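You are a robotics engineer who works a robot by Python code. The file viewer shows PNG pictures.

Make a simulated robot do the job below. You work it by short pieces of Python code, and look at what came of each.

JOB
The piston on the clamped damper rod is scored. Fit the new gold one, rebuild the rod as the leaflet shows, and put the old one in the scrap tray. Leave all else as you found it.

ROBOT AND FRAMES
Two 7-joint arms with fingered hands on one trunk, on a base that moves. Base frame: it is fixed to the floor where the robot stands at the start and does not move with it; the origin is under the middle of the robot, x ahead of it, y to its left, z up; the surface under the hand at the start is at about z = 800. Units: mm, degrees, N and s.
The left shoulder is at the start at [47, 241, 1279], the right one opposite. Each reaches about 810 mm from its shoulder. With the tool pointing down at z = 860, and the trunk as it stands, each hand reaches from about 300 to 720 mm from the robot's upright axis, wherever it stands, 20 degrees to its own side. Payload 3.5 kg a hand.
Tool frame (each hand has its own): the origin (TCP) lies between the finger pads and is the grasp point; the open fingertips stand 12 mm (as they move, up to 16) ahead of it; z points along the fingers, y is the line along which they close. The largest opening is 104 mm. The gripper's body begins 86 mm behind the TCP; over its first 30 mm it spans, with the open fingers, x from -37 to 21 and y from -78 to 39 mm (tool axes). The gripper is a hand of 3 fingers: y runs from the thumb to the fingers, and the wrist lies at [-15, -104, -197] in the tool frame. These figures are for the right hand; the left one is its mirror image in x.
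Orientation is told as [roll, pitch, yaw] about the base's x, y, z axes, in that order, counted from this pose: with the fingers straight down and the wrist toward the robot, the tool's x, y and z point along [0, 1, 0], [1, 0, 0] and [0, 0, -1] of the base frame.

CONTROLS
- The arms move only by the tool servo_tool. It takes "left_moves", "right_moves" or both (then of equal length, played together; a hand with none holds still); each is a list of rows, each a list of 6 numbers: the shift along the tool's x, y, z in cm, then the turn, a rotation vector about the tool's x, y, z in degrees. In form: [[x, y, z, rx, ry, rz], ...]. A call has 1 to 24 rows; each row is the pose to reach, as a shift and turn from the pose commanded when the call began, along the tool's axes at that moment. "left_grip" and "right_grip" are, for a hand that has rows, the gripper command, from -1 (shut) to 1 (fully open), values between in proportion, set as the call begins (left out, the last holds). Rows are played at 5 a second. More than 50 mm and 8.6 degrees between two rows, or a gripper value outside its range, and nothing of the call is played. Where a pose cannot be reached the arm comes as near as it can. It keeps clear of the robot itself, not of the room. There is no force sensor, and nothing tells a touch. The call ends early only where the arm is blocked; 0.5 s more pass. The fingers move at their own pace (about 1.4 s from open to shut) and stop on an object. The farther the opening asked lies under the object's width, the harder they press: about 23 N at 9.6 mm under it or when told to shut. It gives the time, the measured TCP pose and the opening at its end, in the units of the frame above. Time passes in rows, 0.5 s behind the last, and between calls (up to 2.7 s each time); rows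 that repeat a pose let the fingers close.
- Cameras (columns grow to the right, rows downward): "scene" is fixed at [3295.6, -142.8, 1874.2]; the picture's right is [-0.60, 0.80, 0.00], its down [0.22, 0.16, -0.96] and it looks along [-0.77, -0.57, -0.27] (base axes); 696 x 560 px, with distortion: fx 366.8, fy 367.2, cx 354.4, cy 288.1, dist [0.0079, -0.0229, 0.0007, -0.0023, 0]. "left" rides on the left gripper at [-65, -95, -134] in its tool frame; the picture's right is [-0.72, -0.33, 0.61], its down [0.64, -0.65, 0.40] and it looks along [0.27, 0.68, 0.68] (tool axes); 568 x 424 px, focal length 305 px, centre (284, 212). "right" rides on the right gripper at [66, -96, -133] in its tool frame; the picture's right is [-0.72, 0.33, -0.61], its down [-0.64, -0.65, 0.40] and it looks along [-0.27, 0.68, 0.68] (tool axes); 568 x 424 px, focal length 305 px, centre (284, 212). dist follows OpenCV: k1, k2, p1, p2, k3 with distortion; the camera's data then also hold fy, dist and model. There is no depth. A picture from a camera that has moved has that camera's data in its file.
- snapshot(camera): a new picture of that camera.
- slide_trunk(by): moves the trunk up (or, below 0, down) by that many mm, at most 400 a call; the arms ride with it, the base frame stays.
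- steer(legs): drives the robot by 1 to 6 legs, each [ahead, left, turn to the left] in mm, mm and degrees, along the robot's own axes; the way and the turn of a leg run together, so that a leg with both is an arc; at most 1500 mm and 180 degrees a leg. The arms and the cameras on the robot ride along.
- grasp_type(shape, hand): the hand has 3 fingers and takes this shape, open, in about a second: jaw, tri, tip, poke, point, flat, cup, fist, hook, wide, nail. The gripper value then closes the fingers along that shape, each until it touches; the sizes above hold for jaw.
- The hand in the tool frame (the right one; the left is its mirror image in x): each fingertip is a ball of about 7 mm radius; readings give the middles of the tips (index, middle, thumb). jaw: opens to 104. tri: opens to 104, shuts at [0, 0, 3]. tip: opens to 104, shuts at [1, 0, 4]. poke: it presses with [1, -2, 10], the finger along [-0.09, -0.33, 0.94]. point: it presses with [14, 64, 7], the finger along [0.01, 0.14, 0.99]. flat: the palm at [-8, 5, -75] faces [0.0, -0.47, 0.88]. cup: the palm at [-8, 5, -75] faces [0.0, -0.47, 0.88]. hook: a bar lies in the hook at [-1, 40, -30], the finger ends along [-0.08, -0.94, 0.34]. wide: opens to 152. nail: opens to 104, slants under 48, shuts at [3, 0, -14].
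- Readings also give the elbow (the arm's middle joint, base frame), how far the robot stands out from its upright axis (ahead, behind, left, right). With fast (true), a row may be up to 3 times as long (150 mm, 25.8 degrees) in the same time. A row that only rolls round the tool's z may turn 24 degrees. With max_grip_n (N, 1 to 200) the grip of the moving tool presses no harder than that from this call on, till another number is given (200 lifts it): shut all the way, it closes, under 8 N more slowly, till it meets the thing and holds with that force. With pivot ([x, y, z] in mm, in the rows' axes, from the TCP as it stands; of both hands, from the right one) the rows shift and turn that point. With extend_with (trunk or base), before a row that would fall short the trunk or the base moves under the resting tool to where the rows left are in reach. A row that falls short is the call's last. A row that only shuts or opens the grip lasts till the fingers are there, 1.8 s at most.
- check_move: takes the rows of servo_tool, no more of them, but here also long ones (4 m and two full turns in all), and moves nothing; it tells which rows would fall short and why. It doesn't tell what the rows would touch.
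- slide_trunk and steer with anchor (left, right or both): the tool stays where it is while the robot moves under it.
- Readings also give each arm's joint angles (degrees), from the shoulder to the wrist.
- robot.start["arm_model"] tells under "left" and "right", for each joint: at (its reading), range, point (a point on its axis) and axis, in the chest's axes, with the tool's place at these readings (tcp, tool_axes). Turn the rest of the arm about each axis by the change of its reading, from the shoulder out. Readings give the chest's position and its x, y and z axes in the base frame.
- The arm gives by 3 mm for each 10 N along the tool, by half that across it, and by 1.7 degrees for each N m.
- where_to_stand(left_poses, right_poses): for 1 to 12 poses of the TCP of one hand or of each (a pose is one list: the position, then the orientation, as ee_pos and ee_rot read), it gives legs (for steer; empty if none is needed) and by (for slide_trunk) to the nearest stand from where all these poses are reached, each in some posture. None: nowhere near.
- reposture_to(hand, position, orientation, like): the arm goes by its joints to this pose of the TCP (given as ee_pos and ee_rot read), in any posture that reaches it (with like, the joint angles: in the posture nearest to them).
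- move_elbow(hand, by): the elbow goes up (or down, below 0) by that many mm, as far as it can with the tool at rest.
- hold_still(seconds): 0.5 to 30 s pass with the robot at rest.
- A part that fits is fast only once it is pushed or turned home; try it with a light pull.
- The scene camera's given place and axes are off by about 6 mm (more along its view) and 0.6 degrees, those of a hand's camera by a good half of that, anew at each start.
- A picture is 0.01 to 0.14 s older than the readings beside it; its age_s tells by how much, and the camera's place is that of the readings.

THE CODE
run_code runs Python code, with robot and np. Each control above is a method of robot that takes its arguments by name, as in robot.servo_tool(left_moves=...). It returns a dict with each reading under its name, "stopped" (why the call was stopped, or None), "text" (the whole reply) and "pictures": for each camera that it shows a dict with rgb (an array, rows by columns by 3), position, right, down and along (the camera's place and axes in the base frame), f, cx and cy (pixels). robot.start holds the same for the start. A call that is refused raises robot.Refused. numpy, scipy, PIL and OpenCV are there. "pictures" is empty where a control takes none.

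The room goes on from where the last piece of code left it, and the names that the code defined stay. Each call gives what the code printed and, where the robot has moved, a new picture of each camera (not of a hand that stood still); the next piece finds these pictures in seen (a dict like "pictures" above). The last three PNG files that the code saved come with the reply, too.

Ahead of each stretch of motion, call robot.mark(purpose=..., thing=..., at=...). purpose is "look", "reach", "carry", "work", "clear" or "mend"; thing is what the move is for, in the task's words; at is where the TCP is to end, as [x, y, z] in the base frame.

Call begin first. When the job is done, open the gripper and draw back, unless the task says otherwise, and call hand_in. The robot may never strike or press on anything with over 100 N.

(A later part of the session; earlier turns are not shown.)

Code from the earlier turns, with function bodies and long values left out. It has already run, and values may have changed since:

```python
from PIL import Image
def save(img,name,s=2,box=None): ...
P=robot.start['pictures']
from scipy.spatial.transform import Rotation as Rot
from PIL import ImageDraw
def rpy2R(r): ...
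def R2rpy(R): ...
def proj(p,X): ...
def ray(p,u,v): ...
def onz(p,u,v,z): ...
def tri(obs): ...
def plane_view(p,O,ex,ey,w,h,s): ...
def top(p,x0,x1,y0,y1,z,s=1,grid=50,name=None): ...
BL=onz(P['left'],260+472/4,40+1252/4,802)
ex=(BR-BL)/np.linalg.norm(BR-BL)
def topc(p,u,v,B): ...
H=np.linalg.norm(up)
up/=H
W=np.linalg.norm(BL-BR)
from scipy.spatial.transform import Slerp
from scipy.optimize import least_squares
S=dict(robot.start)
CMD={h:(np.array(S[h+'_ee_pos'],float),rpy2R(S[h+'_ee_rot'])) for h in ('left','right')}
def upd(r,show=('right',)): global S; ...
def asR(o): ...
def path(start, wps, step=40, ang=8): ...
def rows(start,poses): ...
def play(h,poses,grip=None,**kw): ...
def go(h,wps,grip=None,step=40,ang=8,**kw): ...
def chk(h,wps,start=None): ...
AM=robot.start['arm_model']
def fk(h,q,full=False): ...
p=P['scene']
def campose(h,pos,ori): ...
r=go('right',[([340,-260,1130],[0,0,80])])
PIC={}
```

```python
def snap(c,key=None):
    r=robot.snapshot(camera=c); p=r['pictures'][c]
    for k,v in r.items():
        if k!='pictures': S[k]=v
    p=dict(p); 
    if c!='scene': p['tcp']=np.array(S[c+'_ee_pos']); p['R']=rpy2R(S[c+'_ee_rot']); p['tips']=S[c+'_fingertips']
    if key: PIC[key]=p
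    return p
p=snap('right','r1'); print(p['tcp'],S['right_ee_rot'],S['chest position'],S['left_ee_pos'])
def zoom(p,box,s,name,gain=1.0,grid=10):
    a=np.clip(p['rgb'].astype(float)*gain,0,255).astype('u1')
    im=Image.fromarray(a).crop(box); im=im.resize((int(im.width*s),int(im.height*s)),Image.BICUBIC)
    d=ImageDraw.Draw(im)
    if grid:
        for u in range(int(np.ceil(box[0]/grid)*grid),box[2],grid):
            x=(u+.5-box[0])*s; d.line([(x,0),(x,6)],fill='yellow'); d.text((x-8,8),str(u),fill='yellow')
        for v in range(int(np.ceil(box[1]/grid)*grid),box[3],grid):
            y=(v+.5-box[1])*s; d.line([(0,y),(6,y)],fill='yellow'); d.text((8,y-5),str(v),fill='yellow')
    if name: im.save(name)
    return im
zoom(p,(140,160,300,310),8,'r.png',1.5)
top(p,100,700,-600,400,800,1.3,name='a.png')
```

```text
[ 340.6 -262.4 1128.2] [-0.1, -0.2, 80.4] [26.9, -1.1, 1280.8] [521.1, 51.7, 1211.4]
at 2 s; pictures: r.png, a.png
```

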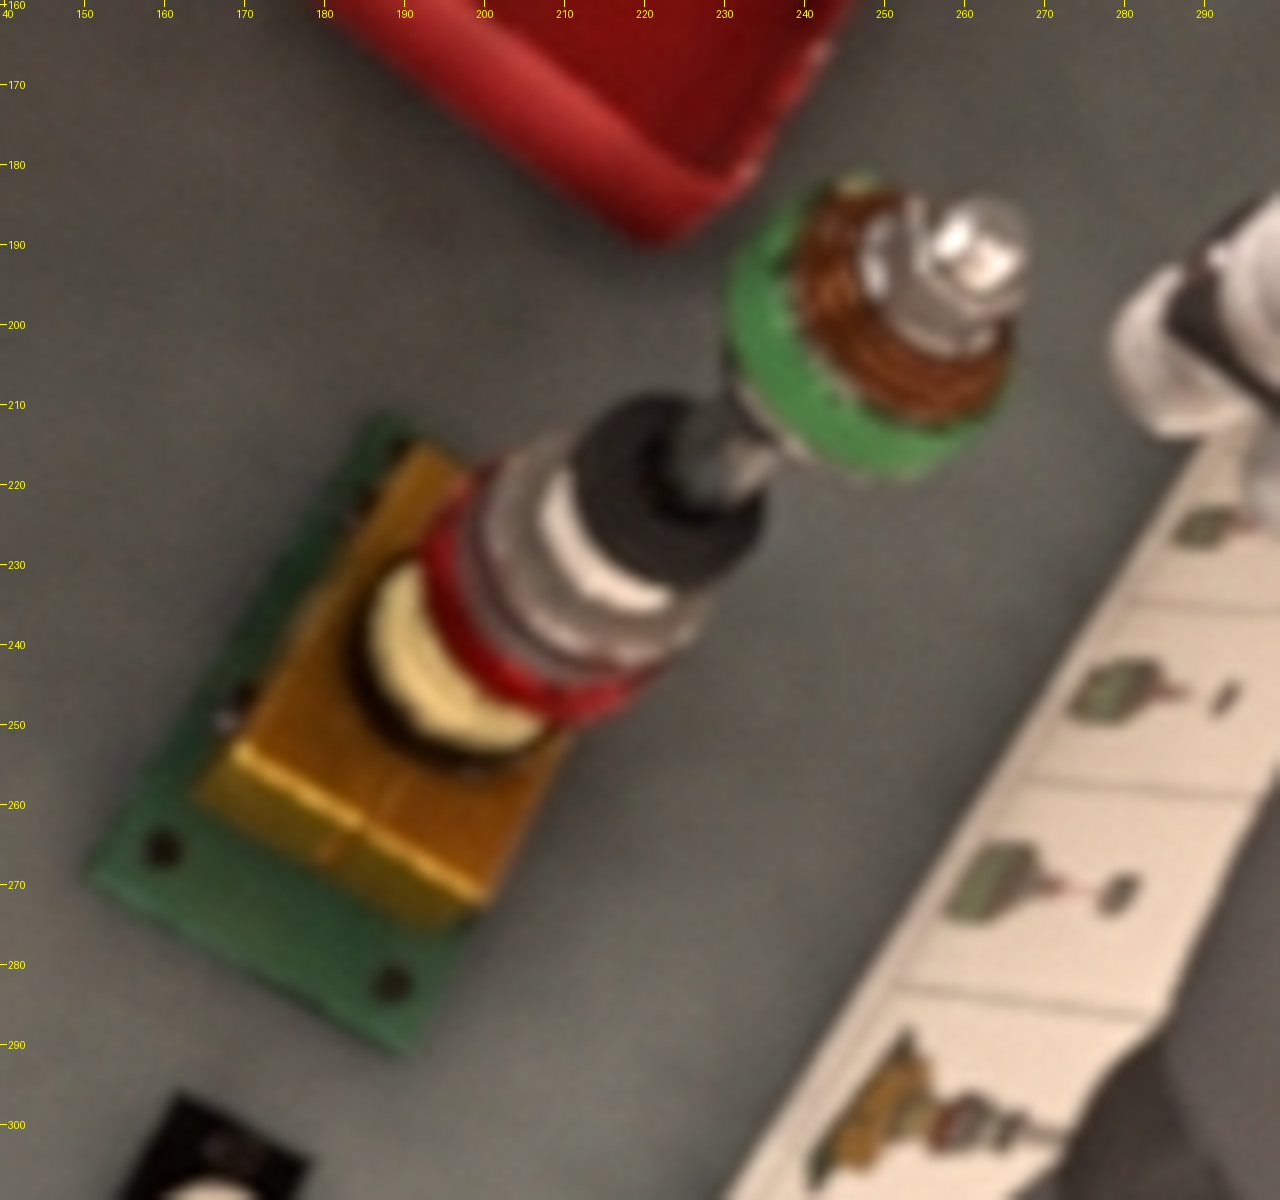

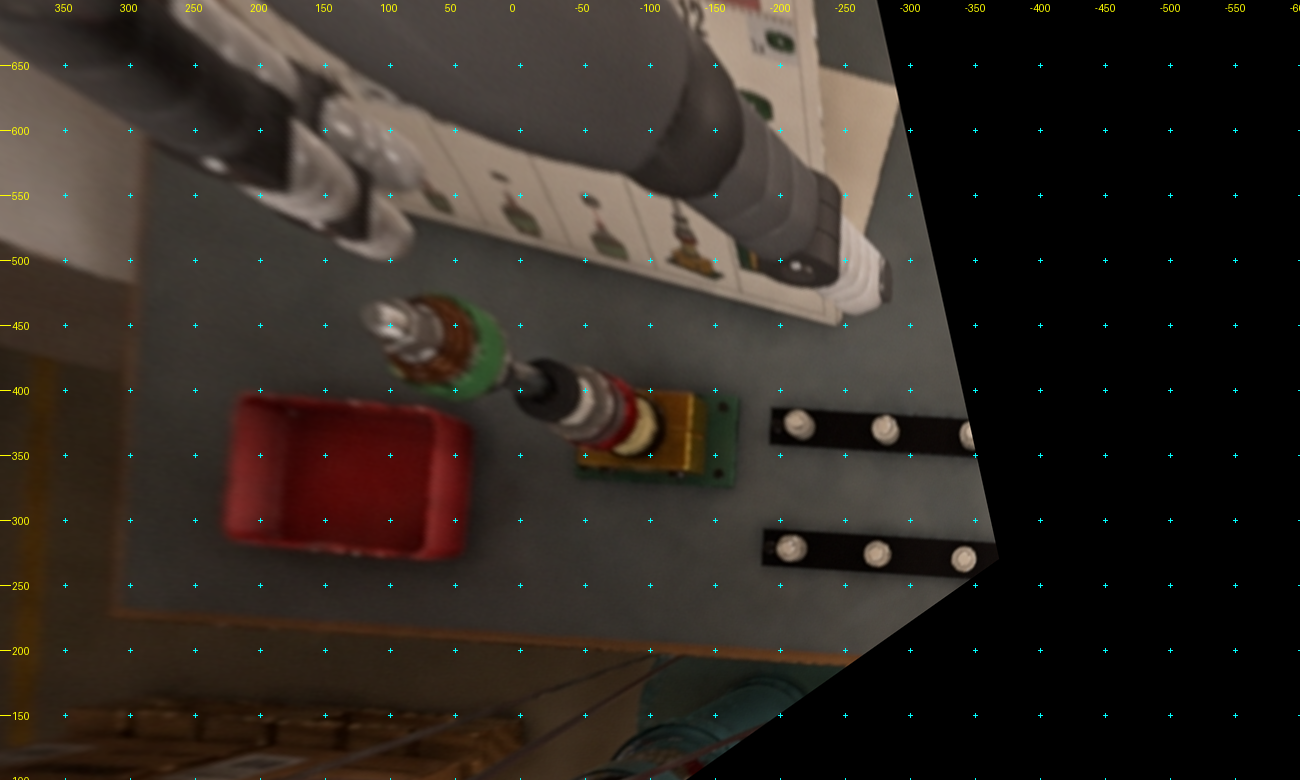

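```python
p=PIC['r1']; PIC['r0']=dict(P['right']); PIC['r0']['tcp']=np.array(robot.start['right_ee_pos']); PIC['r0']['R']=rpy2R([0,0,0])
def Z(box,s,x,y): return (box[0]+x/s-.5, box[1]+y/s-.5)
box=(140,160,300,310)
for nm,(x,y) in dict(c1=(85,872),c2=(405,1058),c3=(385,408)).items(): print(nm,onz(p,*Z(box,8,x,y),806))
for nm,(x,y) in dict(top=(985,240),band=(870,330),black=(672,480)).items():
    print(nm,[np.round(onz(p,*Z(box,8,x,y),z),1).tolist() for z in (950,980,1000,1020,1040,1060)])
zoom(p,(0,250,200,424),6,'r.png',1.5)
zoom(PIC['r0'],(0,290,200,424),6,'a.png',1.5)
zoom(PIC['r0'],(130,200,280,350),8,'b.png',1.5)
```

```text
c1 [ 324.39773694 -165.13232767  806.        ]
c2 [ 393.33259875 -170.34863458  806.        ]
c3 [332.58298983 -45.52626243 806.        ]
top [[391.0, -41.4, 950.0], [378.4, -70.8, 980.0], [370.0, -90.4, 1000.0], [361.6, -110.0, 1020.0], [353.2, -129.6, 1040.0], [344.8, -149.2, 1060.0]]
band [[376.1, -75.5, 950.0], [364.9, -101.7, 980.0], [357.5, -119.1, 1000.0], [350.0, -136.5, 1020.0], [342.6, -153.9, 1040.0], [335.1, -171.3, 1060.0]]
black [[353.9, -124.7, 950.0], [344.9, -146.1, 980.0], [338.8, -160.3, 1000.0], [332.8, -174.6, 1020.0], [326.8, -188.8, 1040.0], [320.7, -203.1, 1060.0]]
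at 2 s; pictures: r.png, a.png, b.png
```

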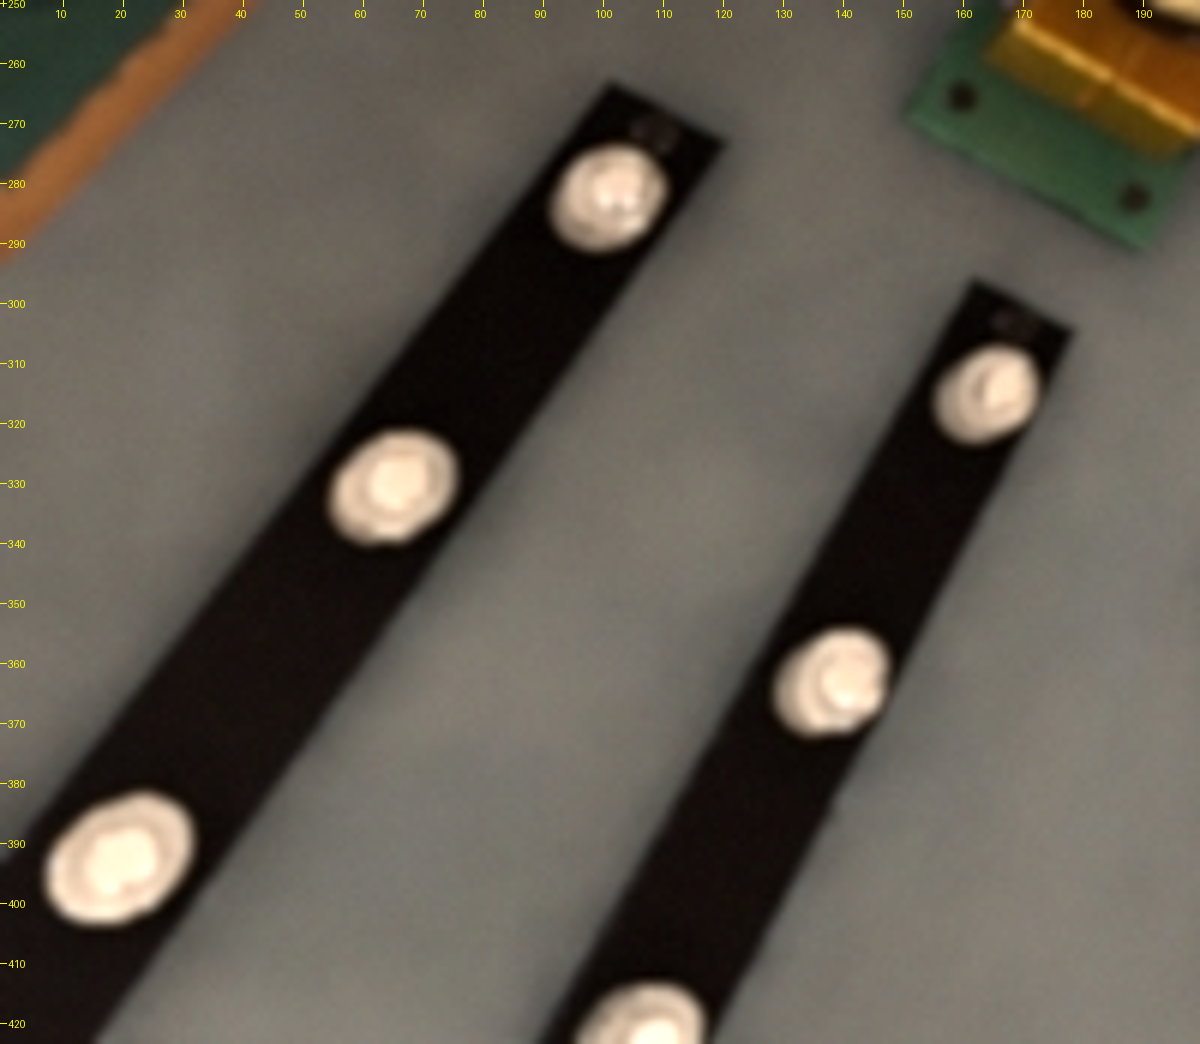

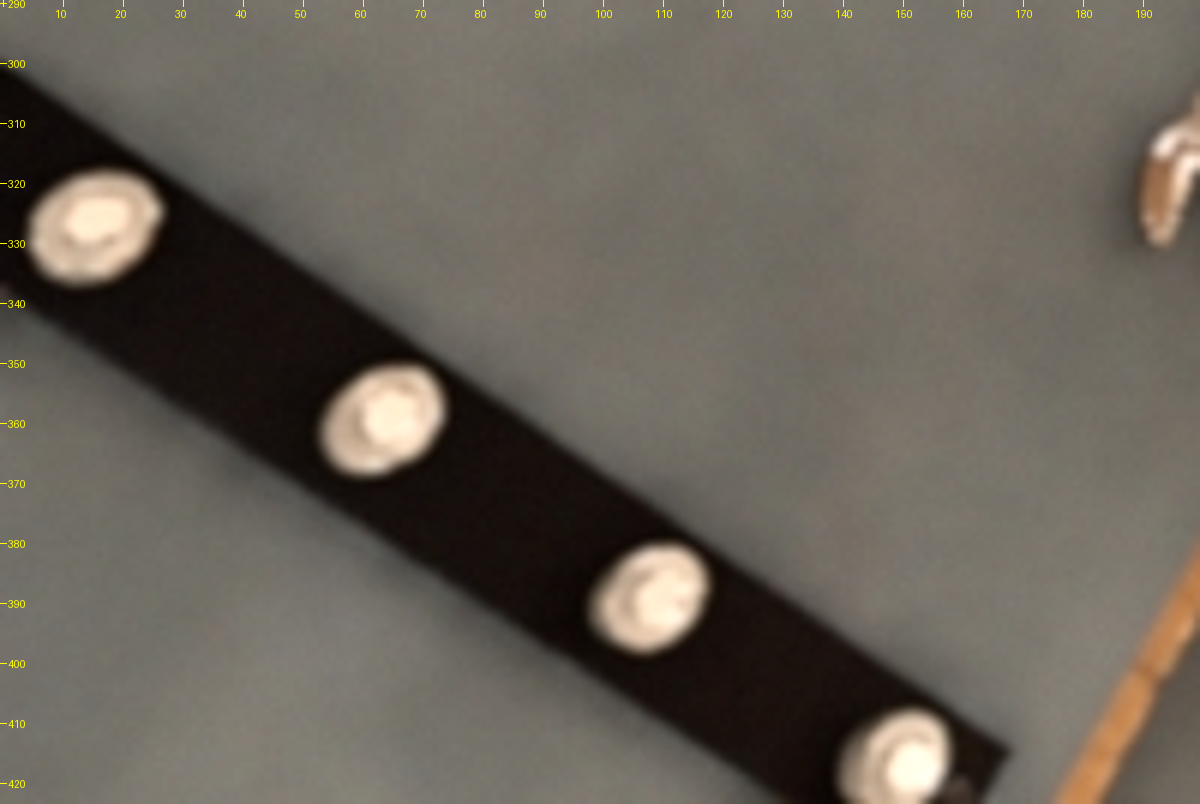

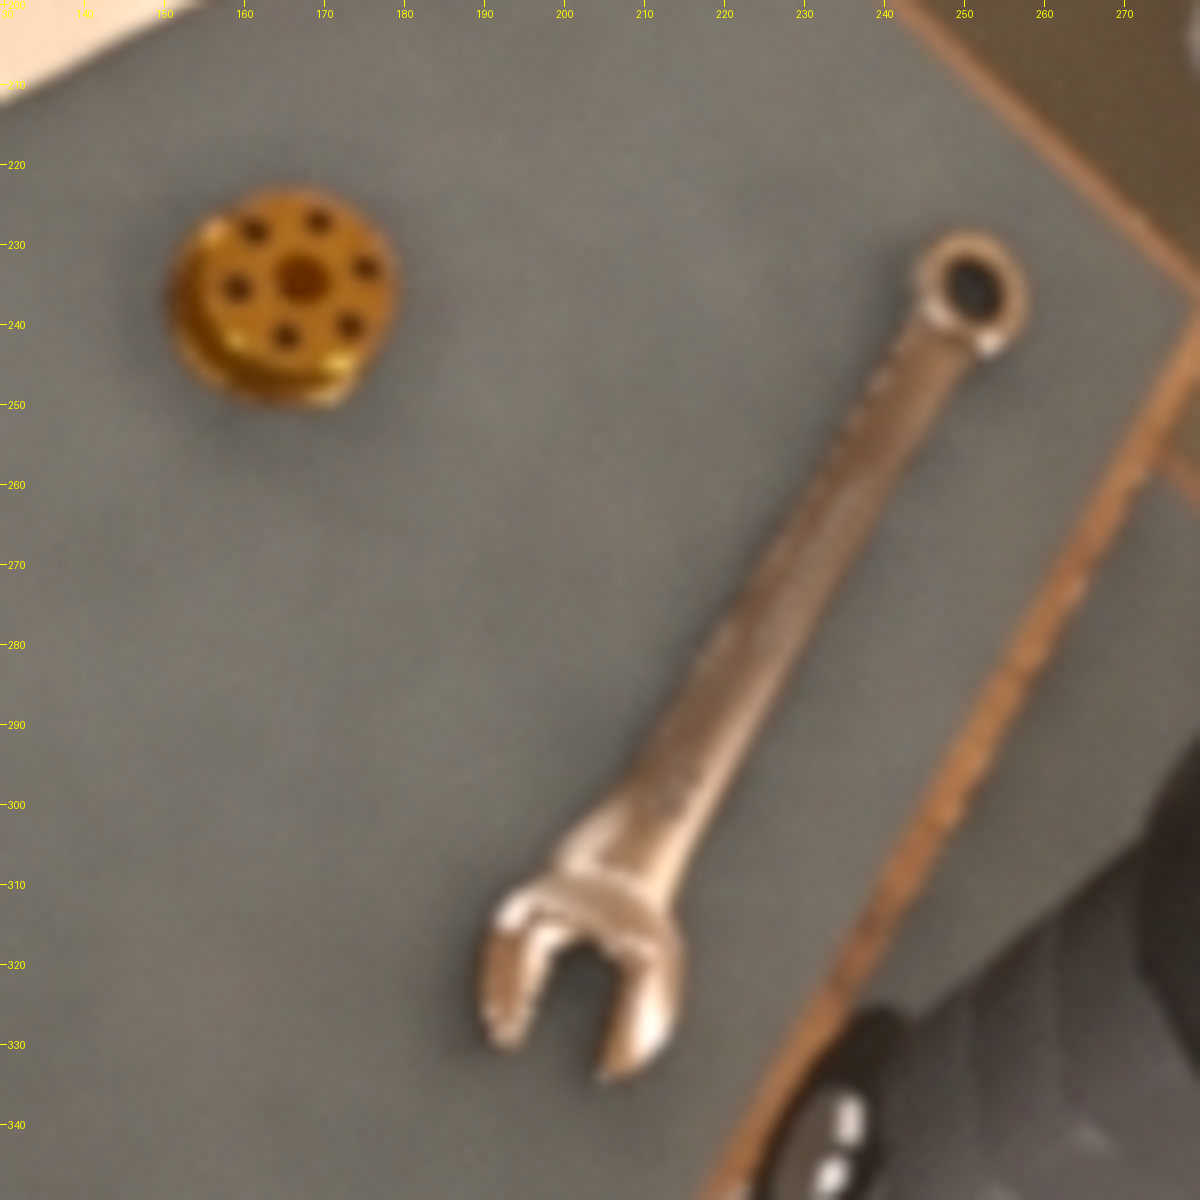

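```python
def ik(h,pos,ori,q0,w=0.02):
    R=asR(ori); rg=np.array(AM[h]['range'])
    def f(q):
        p,Rq=fk(h,q); U,_,V=np.linalg.svd(Rq)
        return np.r_[p-pos,3*np.degrees(Rot.from_matrix(U@V@R.T).as_rotvec()),w*(q-q0)]
    q0=np.clip(np.array(q0,float),rg[:,0]+.1,rg[:,1]-.1)
    s=least_squares(f,q0,bounds=(rg[:,0],rg[:,1])); return s.x,np.linalg.norm(s.fun[:6])
import io,contextlib
for tgt in ([363,-108,1010],[370,-280,830],[275,-275,830],[578,-345,812]):
    for yaw in (-60,-30,0,30,60,90,120,150):
        ps=[(np.array(tgt,float),rpy2R([0,0,yaw]))]
        r=robot.check_move(right_moves=rows(CMD['right'],ps))
        q,e=ik('right',np.array(tgt),[0,0,yaw],S['right_joint angles'])
        print(tgt,yaw,r['text'].split('\n')[0][:150],np.round(q),round(e,1))
```

```text
[363, -108, 1010] -60 right hand would fall short: row 1 (row 1: joint 4 at its end (1 is at the shoulder); short by 137.0 mm and 99.0 degrees; another posture of the arm r [  93.   15. -103.  120.   72. -115.  165.] 0.1
[363, -108, 1010] -30 right hand would fall short: row 1 (row 1: joint 4 at its end (1 is at the shoulder); short by 121.0 mm and 68.0 degrees; another posture of the arm r [  84.   25.  -97.  132.   49. -115.  133.] 0.1
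[363, -108, 1010] 0 right hand would fall short: row 1 (row 1: joint 4 at its end (1 is at the shoulder); short by 94.0 mm and 39.0 degrees; another posture of the arm re [  41.   28.  -56.  140.   16. -115.   67.] 0.1
[363, -108, 1010] 30 every row is in reach [  27.   28.  -36.  140.   29. -100.   28.] 0.0
[363, -108, 1010] 60 every row is in reach [ 32.  36. -34. 132.  55. -87.   1.] 0.0
[363, -108, 1010] 90 every row is in reach [ 41.  36. -38. 120.  77. -87. -30.] 0.0
[363, -108, 1010] 120 every row is in reach [ 48.  30. -42. 107.  89. -99. -58.] 0.0
[363, -108, 1010] 150 every row is in reach [  55.   22.  -47.   96.   94. -114.  -82.] 0.0
[370, -280, 830] -60 every row is in reach [   6.   26.  -32.  114.  -14. -103.   91.] 0.0
[370, -280, 830] -30 every row is in reach [ -7.  23. -16. 121. -12. -80.  55.] 0.0
[370, -280, 830] 0 every row is in reach [-13.  20.  -2. 121.  11. -65.  13.] 0.0
[370, -280, 830] 30 every row is in reach [ -9.  38.  -6. 114.  42. -56. -13.] 0.0
[370, -280, 830] 60 every row is in reach [  5.  52. -23. 104.  73. -53. -45.] 0.0
[370, -280, 830] 90 every row is in reach [ 18.  49. -30.  92.  86. -72. -78.] 0.0
[370, -280, 830] 120 every row is in reach [  31.   43.  -38.   81.   86.  -90. -103.] 0.0
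[370, -280, 830] 150 every row is in reach [  41.   38.  -49.   74.   82. -103. -125.] 0.0
[275, -275, 830] -60 right hand would fall short: row 1 (row 1: joint 4 at its end (1 is at the shoulder); short by 222.0 mm and 101.0 degrees; another posture of the arm  [ -12.   28.  -31.  129.  -24. -104.   93.] 0.0
[275, -275, 830] -30 right hand would fall short: row 1 (row 1: joint 4 at its end (1 is at the shoulder); short by 195.0 mm and 70.0 degrees; another posture of the arm r [-31.   2.  -2. 133. -21. -67.  36.] 0.0
[275, -275, 830] 0 every row is in reach [-32.   4.   9. 133.  11. -60.  -5.] 0.0
[275, -275, 830] 30 every row is in reach [-31.  27.   7. 128.  40. -57. -23.] 0.0
[275, -275, 830] 60 every row is in reach [-23.  52.  -6. 120.  67. -50. -44.] 0.0
[275, -275, 830] 90 every row is in reach [ -3.  60. -24. 111.  86. -60. -74.] 0.0
[275, -275, 830] 120 every row is in reach [ 13.  55. -34. 104.  87. -81. -96.] 0.0
[275, -275, 830] 150 every row is in reach [  25.   49.  -45.  100.   83.  -97. -114.] 0.0
[578, -345, 812] -60 every row is in reach [ 44.  21. -42.  56.   3. -76.  86.] 0.0
[578, -345, 812] -30 every row is in reach [ 34.  24. -27.  67.   5. -61.  51.] 0.0
[578, -345, 812] 0 every row is in reach [ 32.  29. -23.  66.  30. -49.   9.] 0.0
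[578, -345, 812] 30 every row is in reach [ 42.  33. -32.  50.  69. -48. -41.] 0.0
[578, -345, 812] 60 right hand would fall short: row 1 (row 1: the arm is stretched; short by 17.0 mm and 1.0 degrees; the last pose is in reach with the trunk moved by - [ 60.  23. -33.  12.  84. -62. -95.] 8.7
[578, -345, 812] 90 right hand would fall short: row 1 (row 1: the arm is stretched; short by 67.0 mm and 2.0 degrees; the last pose is in reach with the trunk moved by - [  63.   22.  -35.   11.   79.  -72. -117.] 38.0
[578, -345, 812] 120 right hand would fall short: row 1 (row 1: the arm is stretched; short by 101.0 mm and 10.0 degrees; the last pose is in reach with the trunk moved by [  65.   20.  -48.   11.   80.  -80. -138.] 60.1
[578, -345, 812] 150 right hand would fall short: row 1 (row 1: the arm is stretched; short by 124.0 mm and 22.0 degrees; the last pose is in reach with the trunk moved by [  67.   16.  -51.   11.   67.  -86. -160.] 71.3
at 2 s; pictures: scene
```

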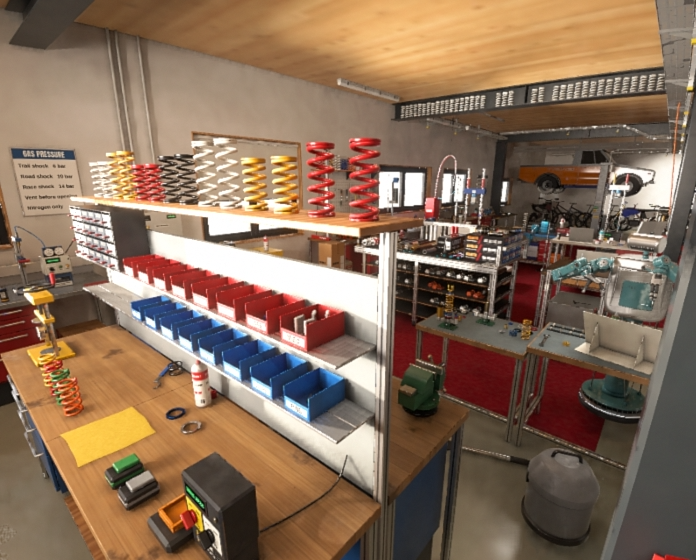

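```python
def obs_pose(T,az,el,D,uv,roll=0):
    c=campose('left',[0,0,0],np.eye(3))
    d=c['along']+(uv[0]-284)/305*c['right']+(uv[1]-212)/305*c['down']; d/=np.linalg.norm(d)
    a,e=np.radians([az,el]); w=-np.array([np.cos(a)*np.cos(e),np.sin(a)*np.cos(e),np.sin(e)])
    def f(x): return rpy2R([roll,x[0],x[1]])@d-w
    s=least_squares(f,[-20,-60]); ori=[roll,s.x[0],s.x[1]]; R=rpy2R(ori)
    cam=np.array(T)-w*D; return cam-R@c['position'],ori,cam
T=[363,-108,1000]
for az,el,D,uv,ro in [(115,15,230,(440,125),0),(115,12,230,(440,125),20),(110,12,220,(460,140),20),(110,12,220,(460,140),0),(120,12,220,(460,140),30),(105,12,220,(470,150),0)]:
    pos,ori,cam=obs_pose(T,az,el,D,uv,ro)
    q,e=ik('left',pos,ori,S['left_joint angles']); _,_,pts=fk('left',q,True)
    r=robot.check_move(left_moves=rows(CMD['left'],[(pos,rpy2R(ori))]))
    print(az,el,D,uv,ro,'tcp',np.round(pos),np.round(ori),'cam',np.round(cam),'wrist',np.round(pts[5]),'elbow',np.round(pts[3]),np.round(q),round(e,1));print('   ',r['text'][:300])
```

```text
115 15 230 (440, 125) 0 tcp [ 418.   15. 1007.] [  0. -36. -50.] cam [ 269.   93. 1060.] wrist [ 302.  179. 1105.] elbow [ 182.  431. 1087.] [ 36.  44. -63. 126.  12. -31.  38.] 0.0
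    every row is in reach
left fingertips at the last pose, as now bent (base frame): [[445.0, -26.0, 1039.0], [459.0, -16.0, 1039.0], [389.0, 51.0, 971.0]]
115 12 230 (440, 125) 20 tcp [ 421.    9. 1032.] [ 20. -41. -67.] cam [ 268.   96. 1048.] wrist [ 292.  176. 1107.] elbow [ 183.  433. 1090.] [ 37.  45. -65. 128.  -2. -27.  35.] 0.0
    every row is in reach
left fingertips at the last pose, as now bent (base frame): [[435.0, -35.0, 1066.0], [449.0, -26.0, 1070.0], [405.0, 50.0, 992.0]]
110 12 220 (460, 140) 20 tcp [ 434.   -7. 1039.] [ 20. -45. -72.] cam [ 289.   94. 1046.] wrist [ 320.  175. 1101.] elbow [ 194.  425. 1090.] [ 39.  43. -64. 122.   6. -17.  29.] 0.0
    every row is in reach
left fingertips at the last pose, as now bent (base frame): [[443.0, -50.0, 1077.0], [458.0, -42.0, 1081.0], [422.0, 33.0, 996.0]]
110 12 220 (460, 140) 0 tcp [ 435.   -0. 1013.] [  0. -43. -55.] cam [ 289.   94. 1046.] wrist [ 326.  181. 1085.] elbow [ 186.  423. 1083.] [ 37.  42. -62. 119.  15. -17.  33.] 0.0
    every row is in reach
left fingertips at the last pose, as now bent (base frame): [[455.0, -40.0, 1051.0], [470.0, -31.0, 1051.0], [411.0, 34.0, 971.0]]
120 12 220 (460, 140) 30 tcp [ 414.    0. 1052.] [ 30. -44. -71.] cam [ 255.   78. 1046.] wrist [ 267.  159. 1107.] elbow [ 182.  425. 1081.] [ 36.  43. -68. 132. -20. -33.  43.] 0.0
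    every row is in reach
left fingertips at the last pose, as now bent (base frame): [[425.0, -44.0, 1088.0], [438.0, -34.0, 1094.0], [401.0, 40.0, 1010.0]]
105 12 220 (470, 150) 0 tcp [ 445.   -8. 1019.] [  0. -45. -60.] cam [ 307.  100. 1046.] wrist [ 351.  184. 1083.] elbow [ 210.  426. 1105.] [ 45.  43. -70. 114.  20.  -8.  33.] 0.0
    every row is in reach
left fingertips at the last pose, as now bent (base frame): [[461.0, -48.0, 1059.0], [476.0, -40.0, 1059.0], [424.0, 27.0, 976.0]]
at 2 s; pictures: scene
```

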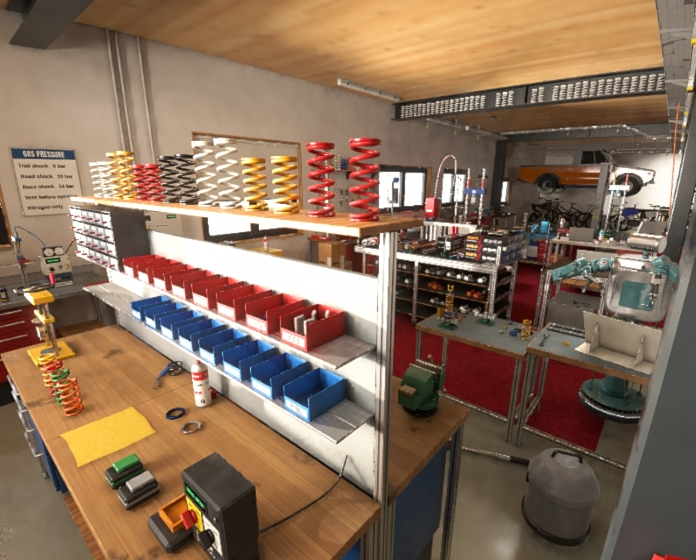

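```python
def resample(start,poses,n):
    if len(poses)==n: return poses
    allp=[start]+poses; t=np.linspace(0,len(poses),n+1)[1:]
    sl=Slerp(np.arange(len(allp)),Rot.from_matrix([R for _,R in allp])); Pp=np.array([p for p,_ in allp])
    return [(np.array([np.interp(x,np.arange(len(allp)),Pp[:,k]) for k in range(3)]),sl(x).as_matrix()) for x in t]
def go2(lw,rw,lg=None,rg=None,step=40,ang=8,**kw):
    L=path(CMD['left'],lw,step,ang);Rr=path(CMD['right'],rw,step,ang);n=max(len(L),len(Rr))
    L=resample(CMD['left'],L,n);Rr=resample(CMD['right'],Rr,n)
    for i in range(0,n,24):
        a=dict(left_moves=rows(CMD['left'],L[i:i+24]),right_moves=rows(CMD['right'],Rr[i:i+24]))
        if i==0:
            if lg is not None:a['left_grip']=float(lg)
            if rg is not None:a['right_grip']=float(rg)
        r=robot.servo_tool(**a,**kw); upd(r,('left','right'))
        CMD['left']=L[i:i+24][-1];CMD['right']=Rr[i:i+24][-1]
        for h in CMD: print('  err',h,np.round(np.array(r[h+'_ee_pos'])-CMD[h][0],1))
        if r['stopped']: print(r['text']);break
    return r
def g(w): return float(np.clip(w/52-1,-1,1))
OBS=([435,0,1013],[0,-43,-55])
robot.mark(purpose="reach",thing="nut on the damper rod",at=[363,-108,1058])
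r=go2([OBS],[([363,-108,1058],[0,0,45])],lg=g(62),rg=g(50))
print(S['right_fingertips'],S['chest position'])
pr=snap('right','r2');pl=snap('left','l2')
print(proj(pr,[363,-108,1000]),proj(pl,[363,-108,1000]))
def zat(p,X,half,s,name=None,gain=1.0,grid=10):
    u,v=np.round(proj(p,X)[0]).astype(int); box=(u-half,v-half,u+half,v+half)
    return zoom(p,box,s,name,gain,grid)
zat(pr,[363,-108,1000],60,9,'r.png',1.5);zat(pl,[363,-108,1000],70,8,'l.png')
```

```text
left t 4.8 stop None pos [434.5, 3.0, 1012.0] rot [0.4, -43.1, -55.2] w 63.3 q [35.4, 42.2, -61.1, 119.2, 16.6, -17.3, 30.6]
right t 4.8 stop None pos [362.1, -107.7, 1057.2] rot [-0.3, 0.1, 45.2] w 49.0 q [44.5, 39.1, -40.7, 139.4, 52.8, -92.0, 26.6]
  err left [-0.5  3.  -1. ]
  err right [-0.9  0.3 -0.8]
[[5.6, 31.3, 4.2], [-11.0, 32.5, 4.1], [0.0, -32.9, 3.6]] [26.1, 1.0, 1280.3]
(array([229.58553859, 292.15967549]), np.float64(213.61230999999998)) (array([460.4834936 , 139.39217016]), np.float64(190.18043000000003))
at 5 s; pictures: scene, right, left, r.png, l.png
```

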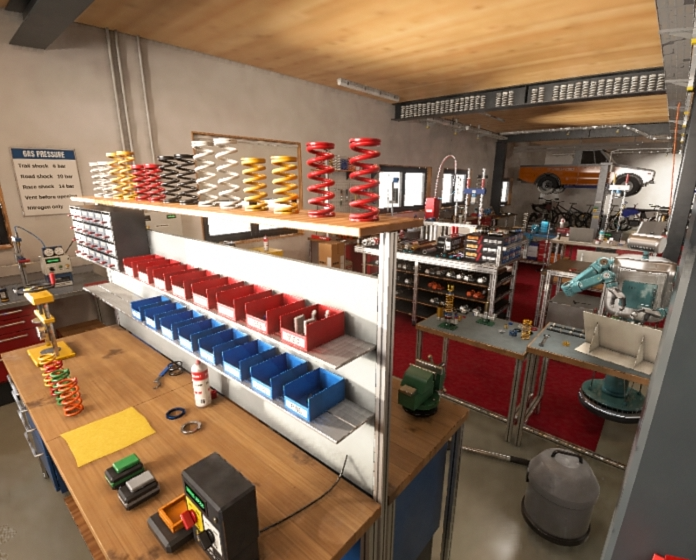

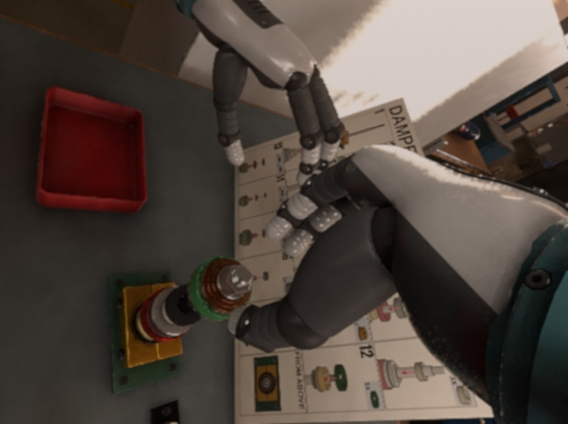

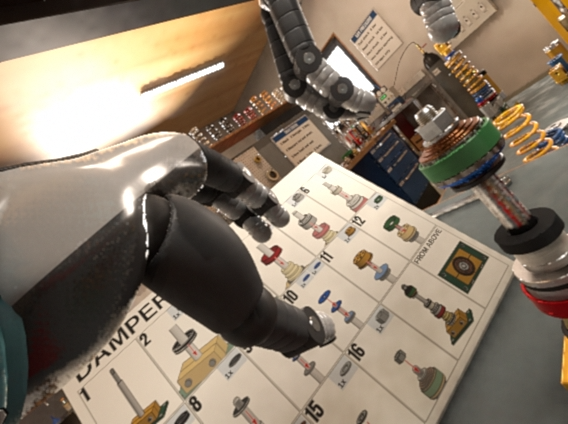

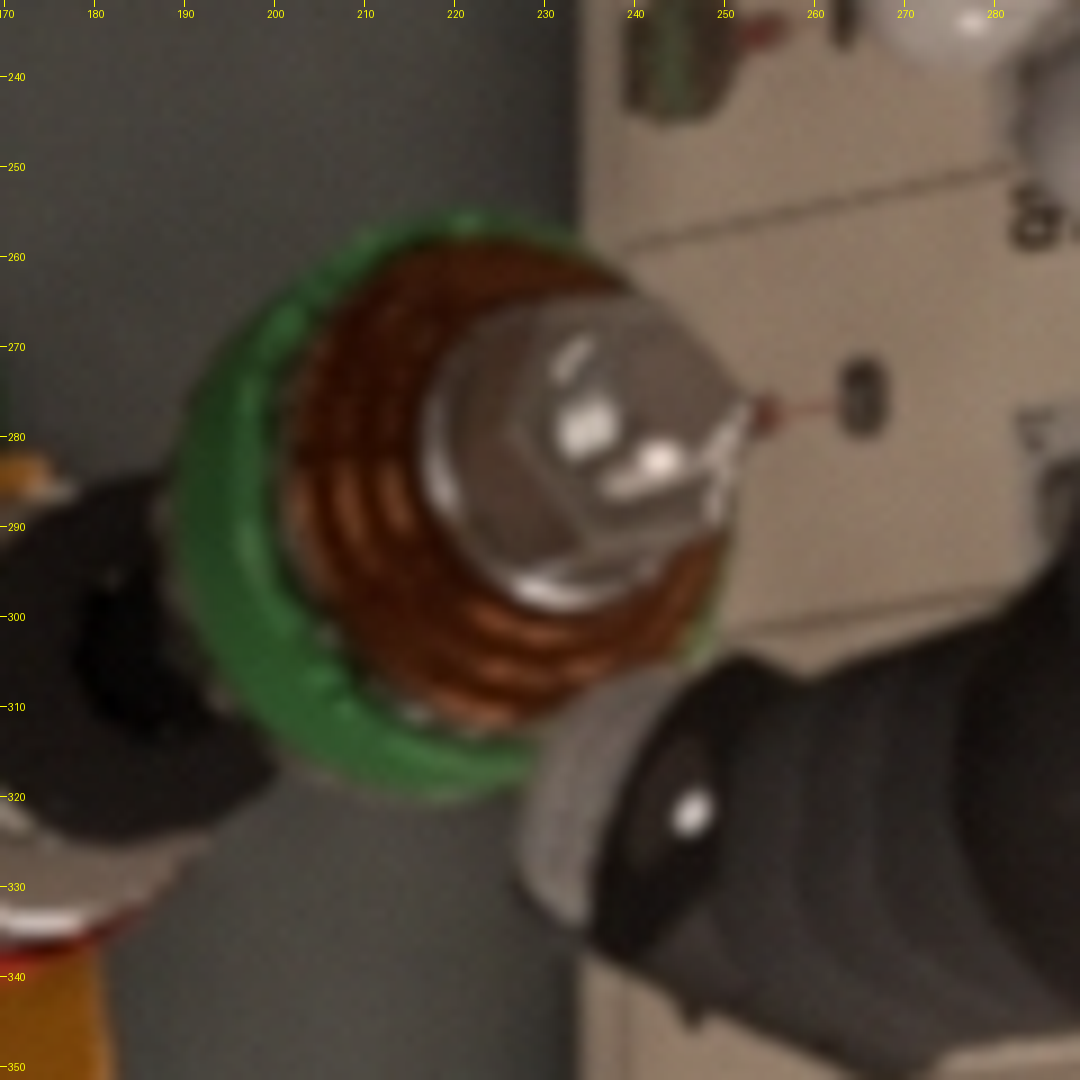

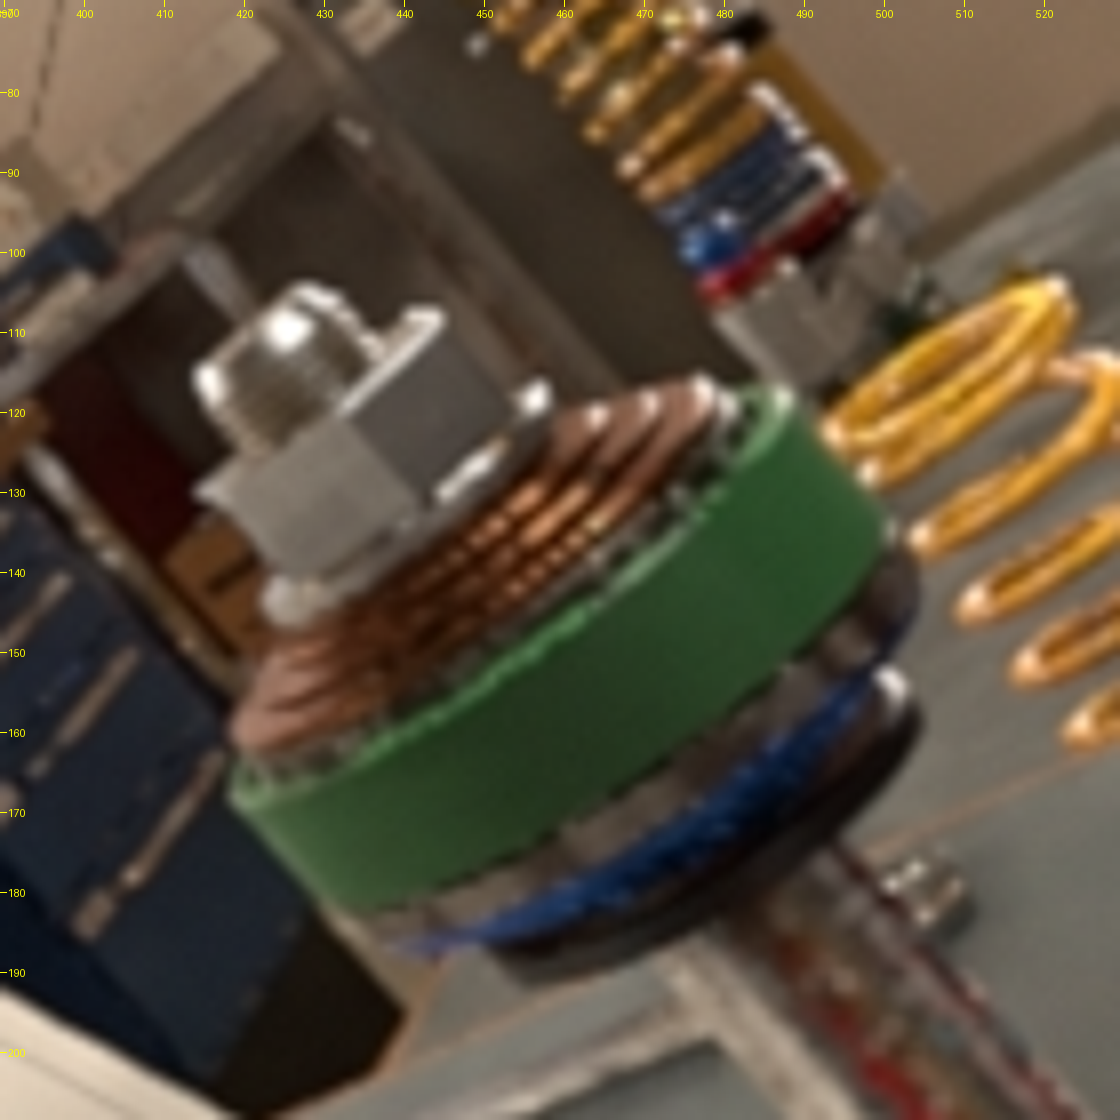

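```python
def side(p,C,hw=45,z0=965,z1=1045,s=12,name=None,gain=1.0,ov=None):
    d=np.array([C[0],C[1],0])-p['position']; d[2]=0; d/=np.linalg.norm(d); ex=np.array([d[1],-d[0],0])
    O=np.array([C[0],C[1],z1])-ex*hw
    a=plane_view(p,O,ex,[0,0,-1],2*hw,z1-z0,s)
    im=Image.fromarray(np.clip(a*gain,0,255).astype('u1')); dr=ImageDraw.Draw(im)
    for z in range(int(np.ceil(z0)),int(z1)):
        y=(z1-z)*s; dr.line([(0,y),(12 if z%5==0 else 5,y)],fill='yellow')
        if z%5==0: dr.text((14,y-5),str(z),fill='yellow')
    for x in range(-int(hw),int(hw)):
        X=(x+hw)*s; dr.line([(X,0),(X,12 if x%5==0 else 5)],fill='yellow')
        if x%5==0: dr.text((X-6,14),str(x),fill='yellow')
    if ov is not None:
        for X in ov:
            X=np.atleast_2d(np.asarray(X,float)); v=X-p['position']; t=((O-p['position'])@d)/(v@d); Y=p['position']+v*t[:,None]-O
            for a_,b_ in zip(Y@ex*s,-Y[:,2]*s): dr.ellipse([a_-1,b_-1,a_+1,b_+1],fill='cyan')
    if name: im.save(name)
    return im
def circ(c,r,n=72,R=None):
    t=np.arange(n)*2*np.pi/n; X=np.c_[r*np.cos(t),r*np.sin(t),0*t]
    if R is not None: X=X@R.T
    return X+np.asarray(c,float)
def tipsW(h='right',p=None):
    if p is None: return np.array(S[h+'_ee_pos'])+np.array(S[h+'_fingertips'])@rpy2R(S[h+'_ee_rot']).T
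    return p['tcp']+np.array(p['tips'])@p['R'].T
def sph(p,c,r=7,n=36):
    d=np.asarray(c)-p['position'];d/=np.linalg.norm(d);a=np.cross(d,[0,0,1]);a/=np.linalg.norm(a);b=np.cross(d,a)
    t=np.arange(n)*2*np.pi/n; return c+r*(np.outer(np.cos(t),a)+np.outer(np.sin(t),b))
side(pl,[363,-108],50,965,1075,11,'l.png',ov=[sph(pl,c) for c in tipsW()])
print(tri([(pl,421,110),(pr,241,279),(PIC['r1'],*Z((140,160,300,310),8,985,240))]))
Image.fromarray(plane_view(pl,BL+up*(H+10)-ex*10,ex,-up,W+20,H+20,3.5)).save('a.png')
Image.fromarray(np.clip(plane_view(pr,BL+up*(H+10)-ex*10,ex,-up,W+20,H+20,3.5)*1.5,0,255).astype('u1')).save('b.png')
```

```text
(array([ 363.02270441, -106.17971294, 1024.06750755]), [array([13.2,  1.6]), array([6.4, 2.1]), array([ 3.8, -3.3])])
at 5 s; pictures: l.png, a.png, b.png
```

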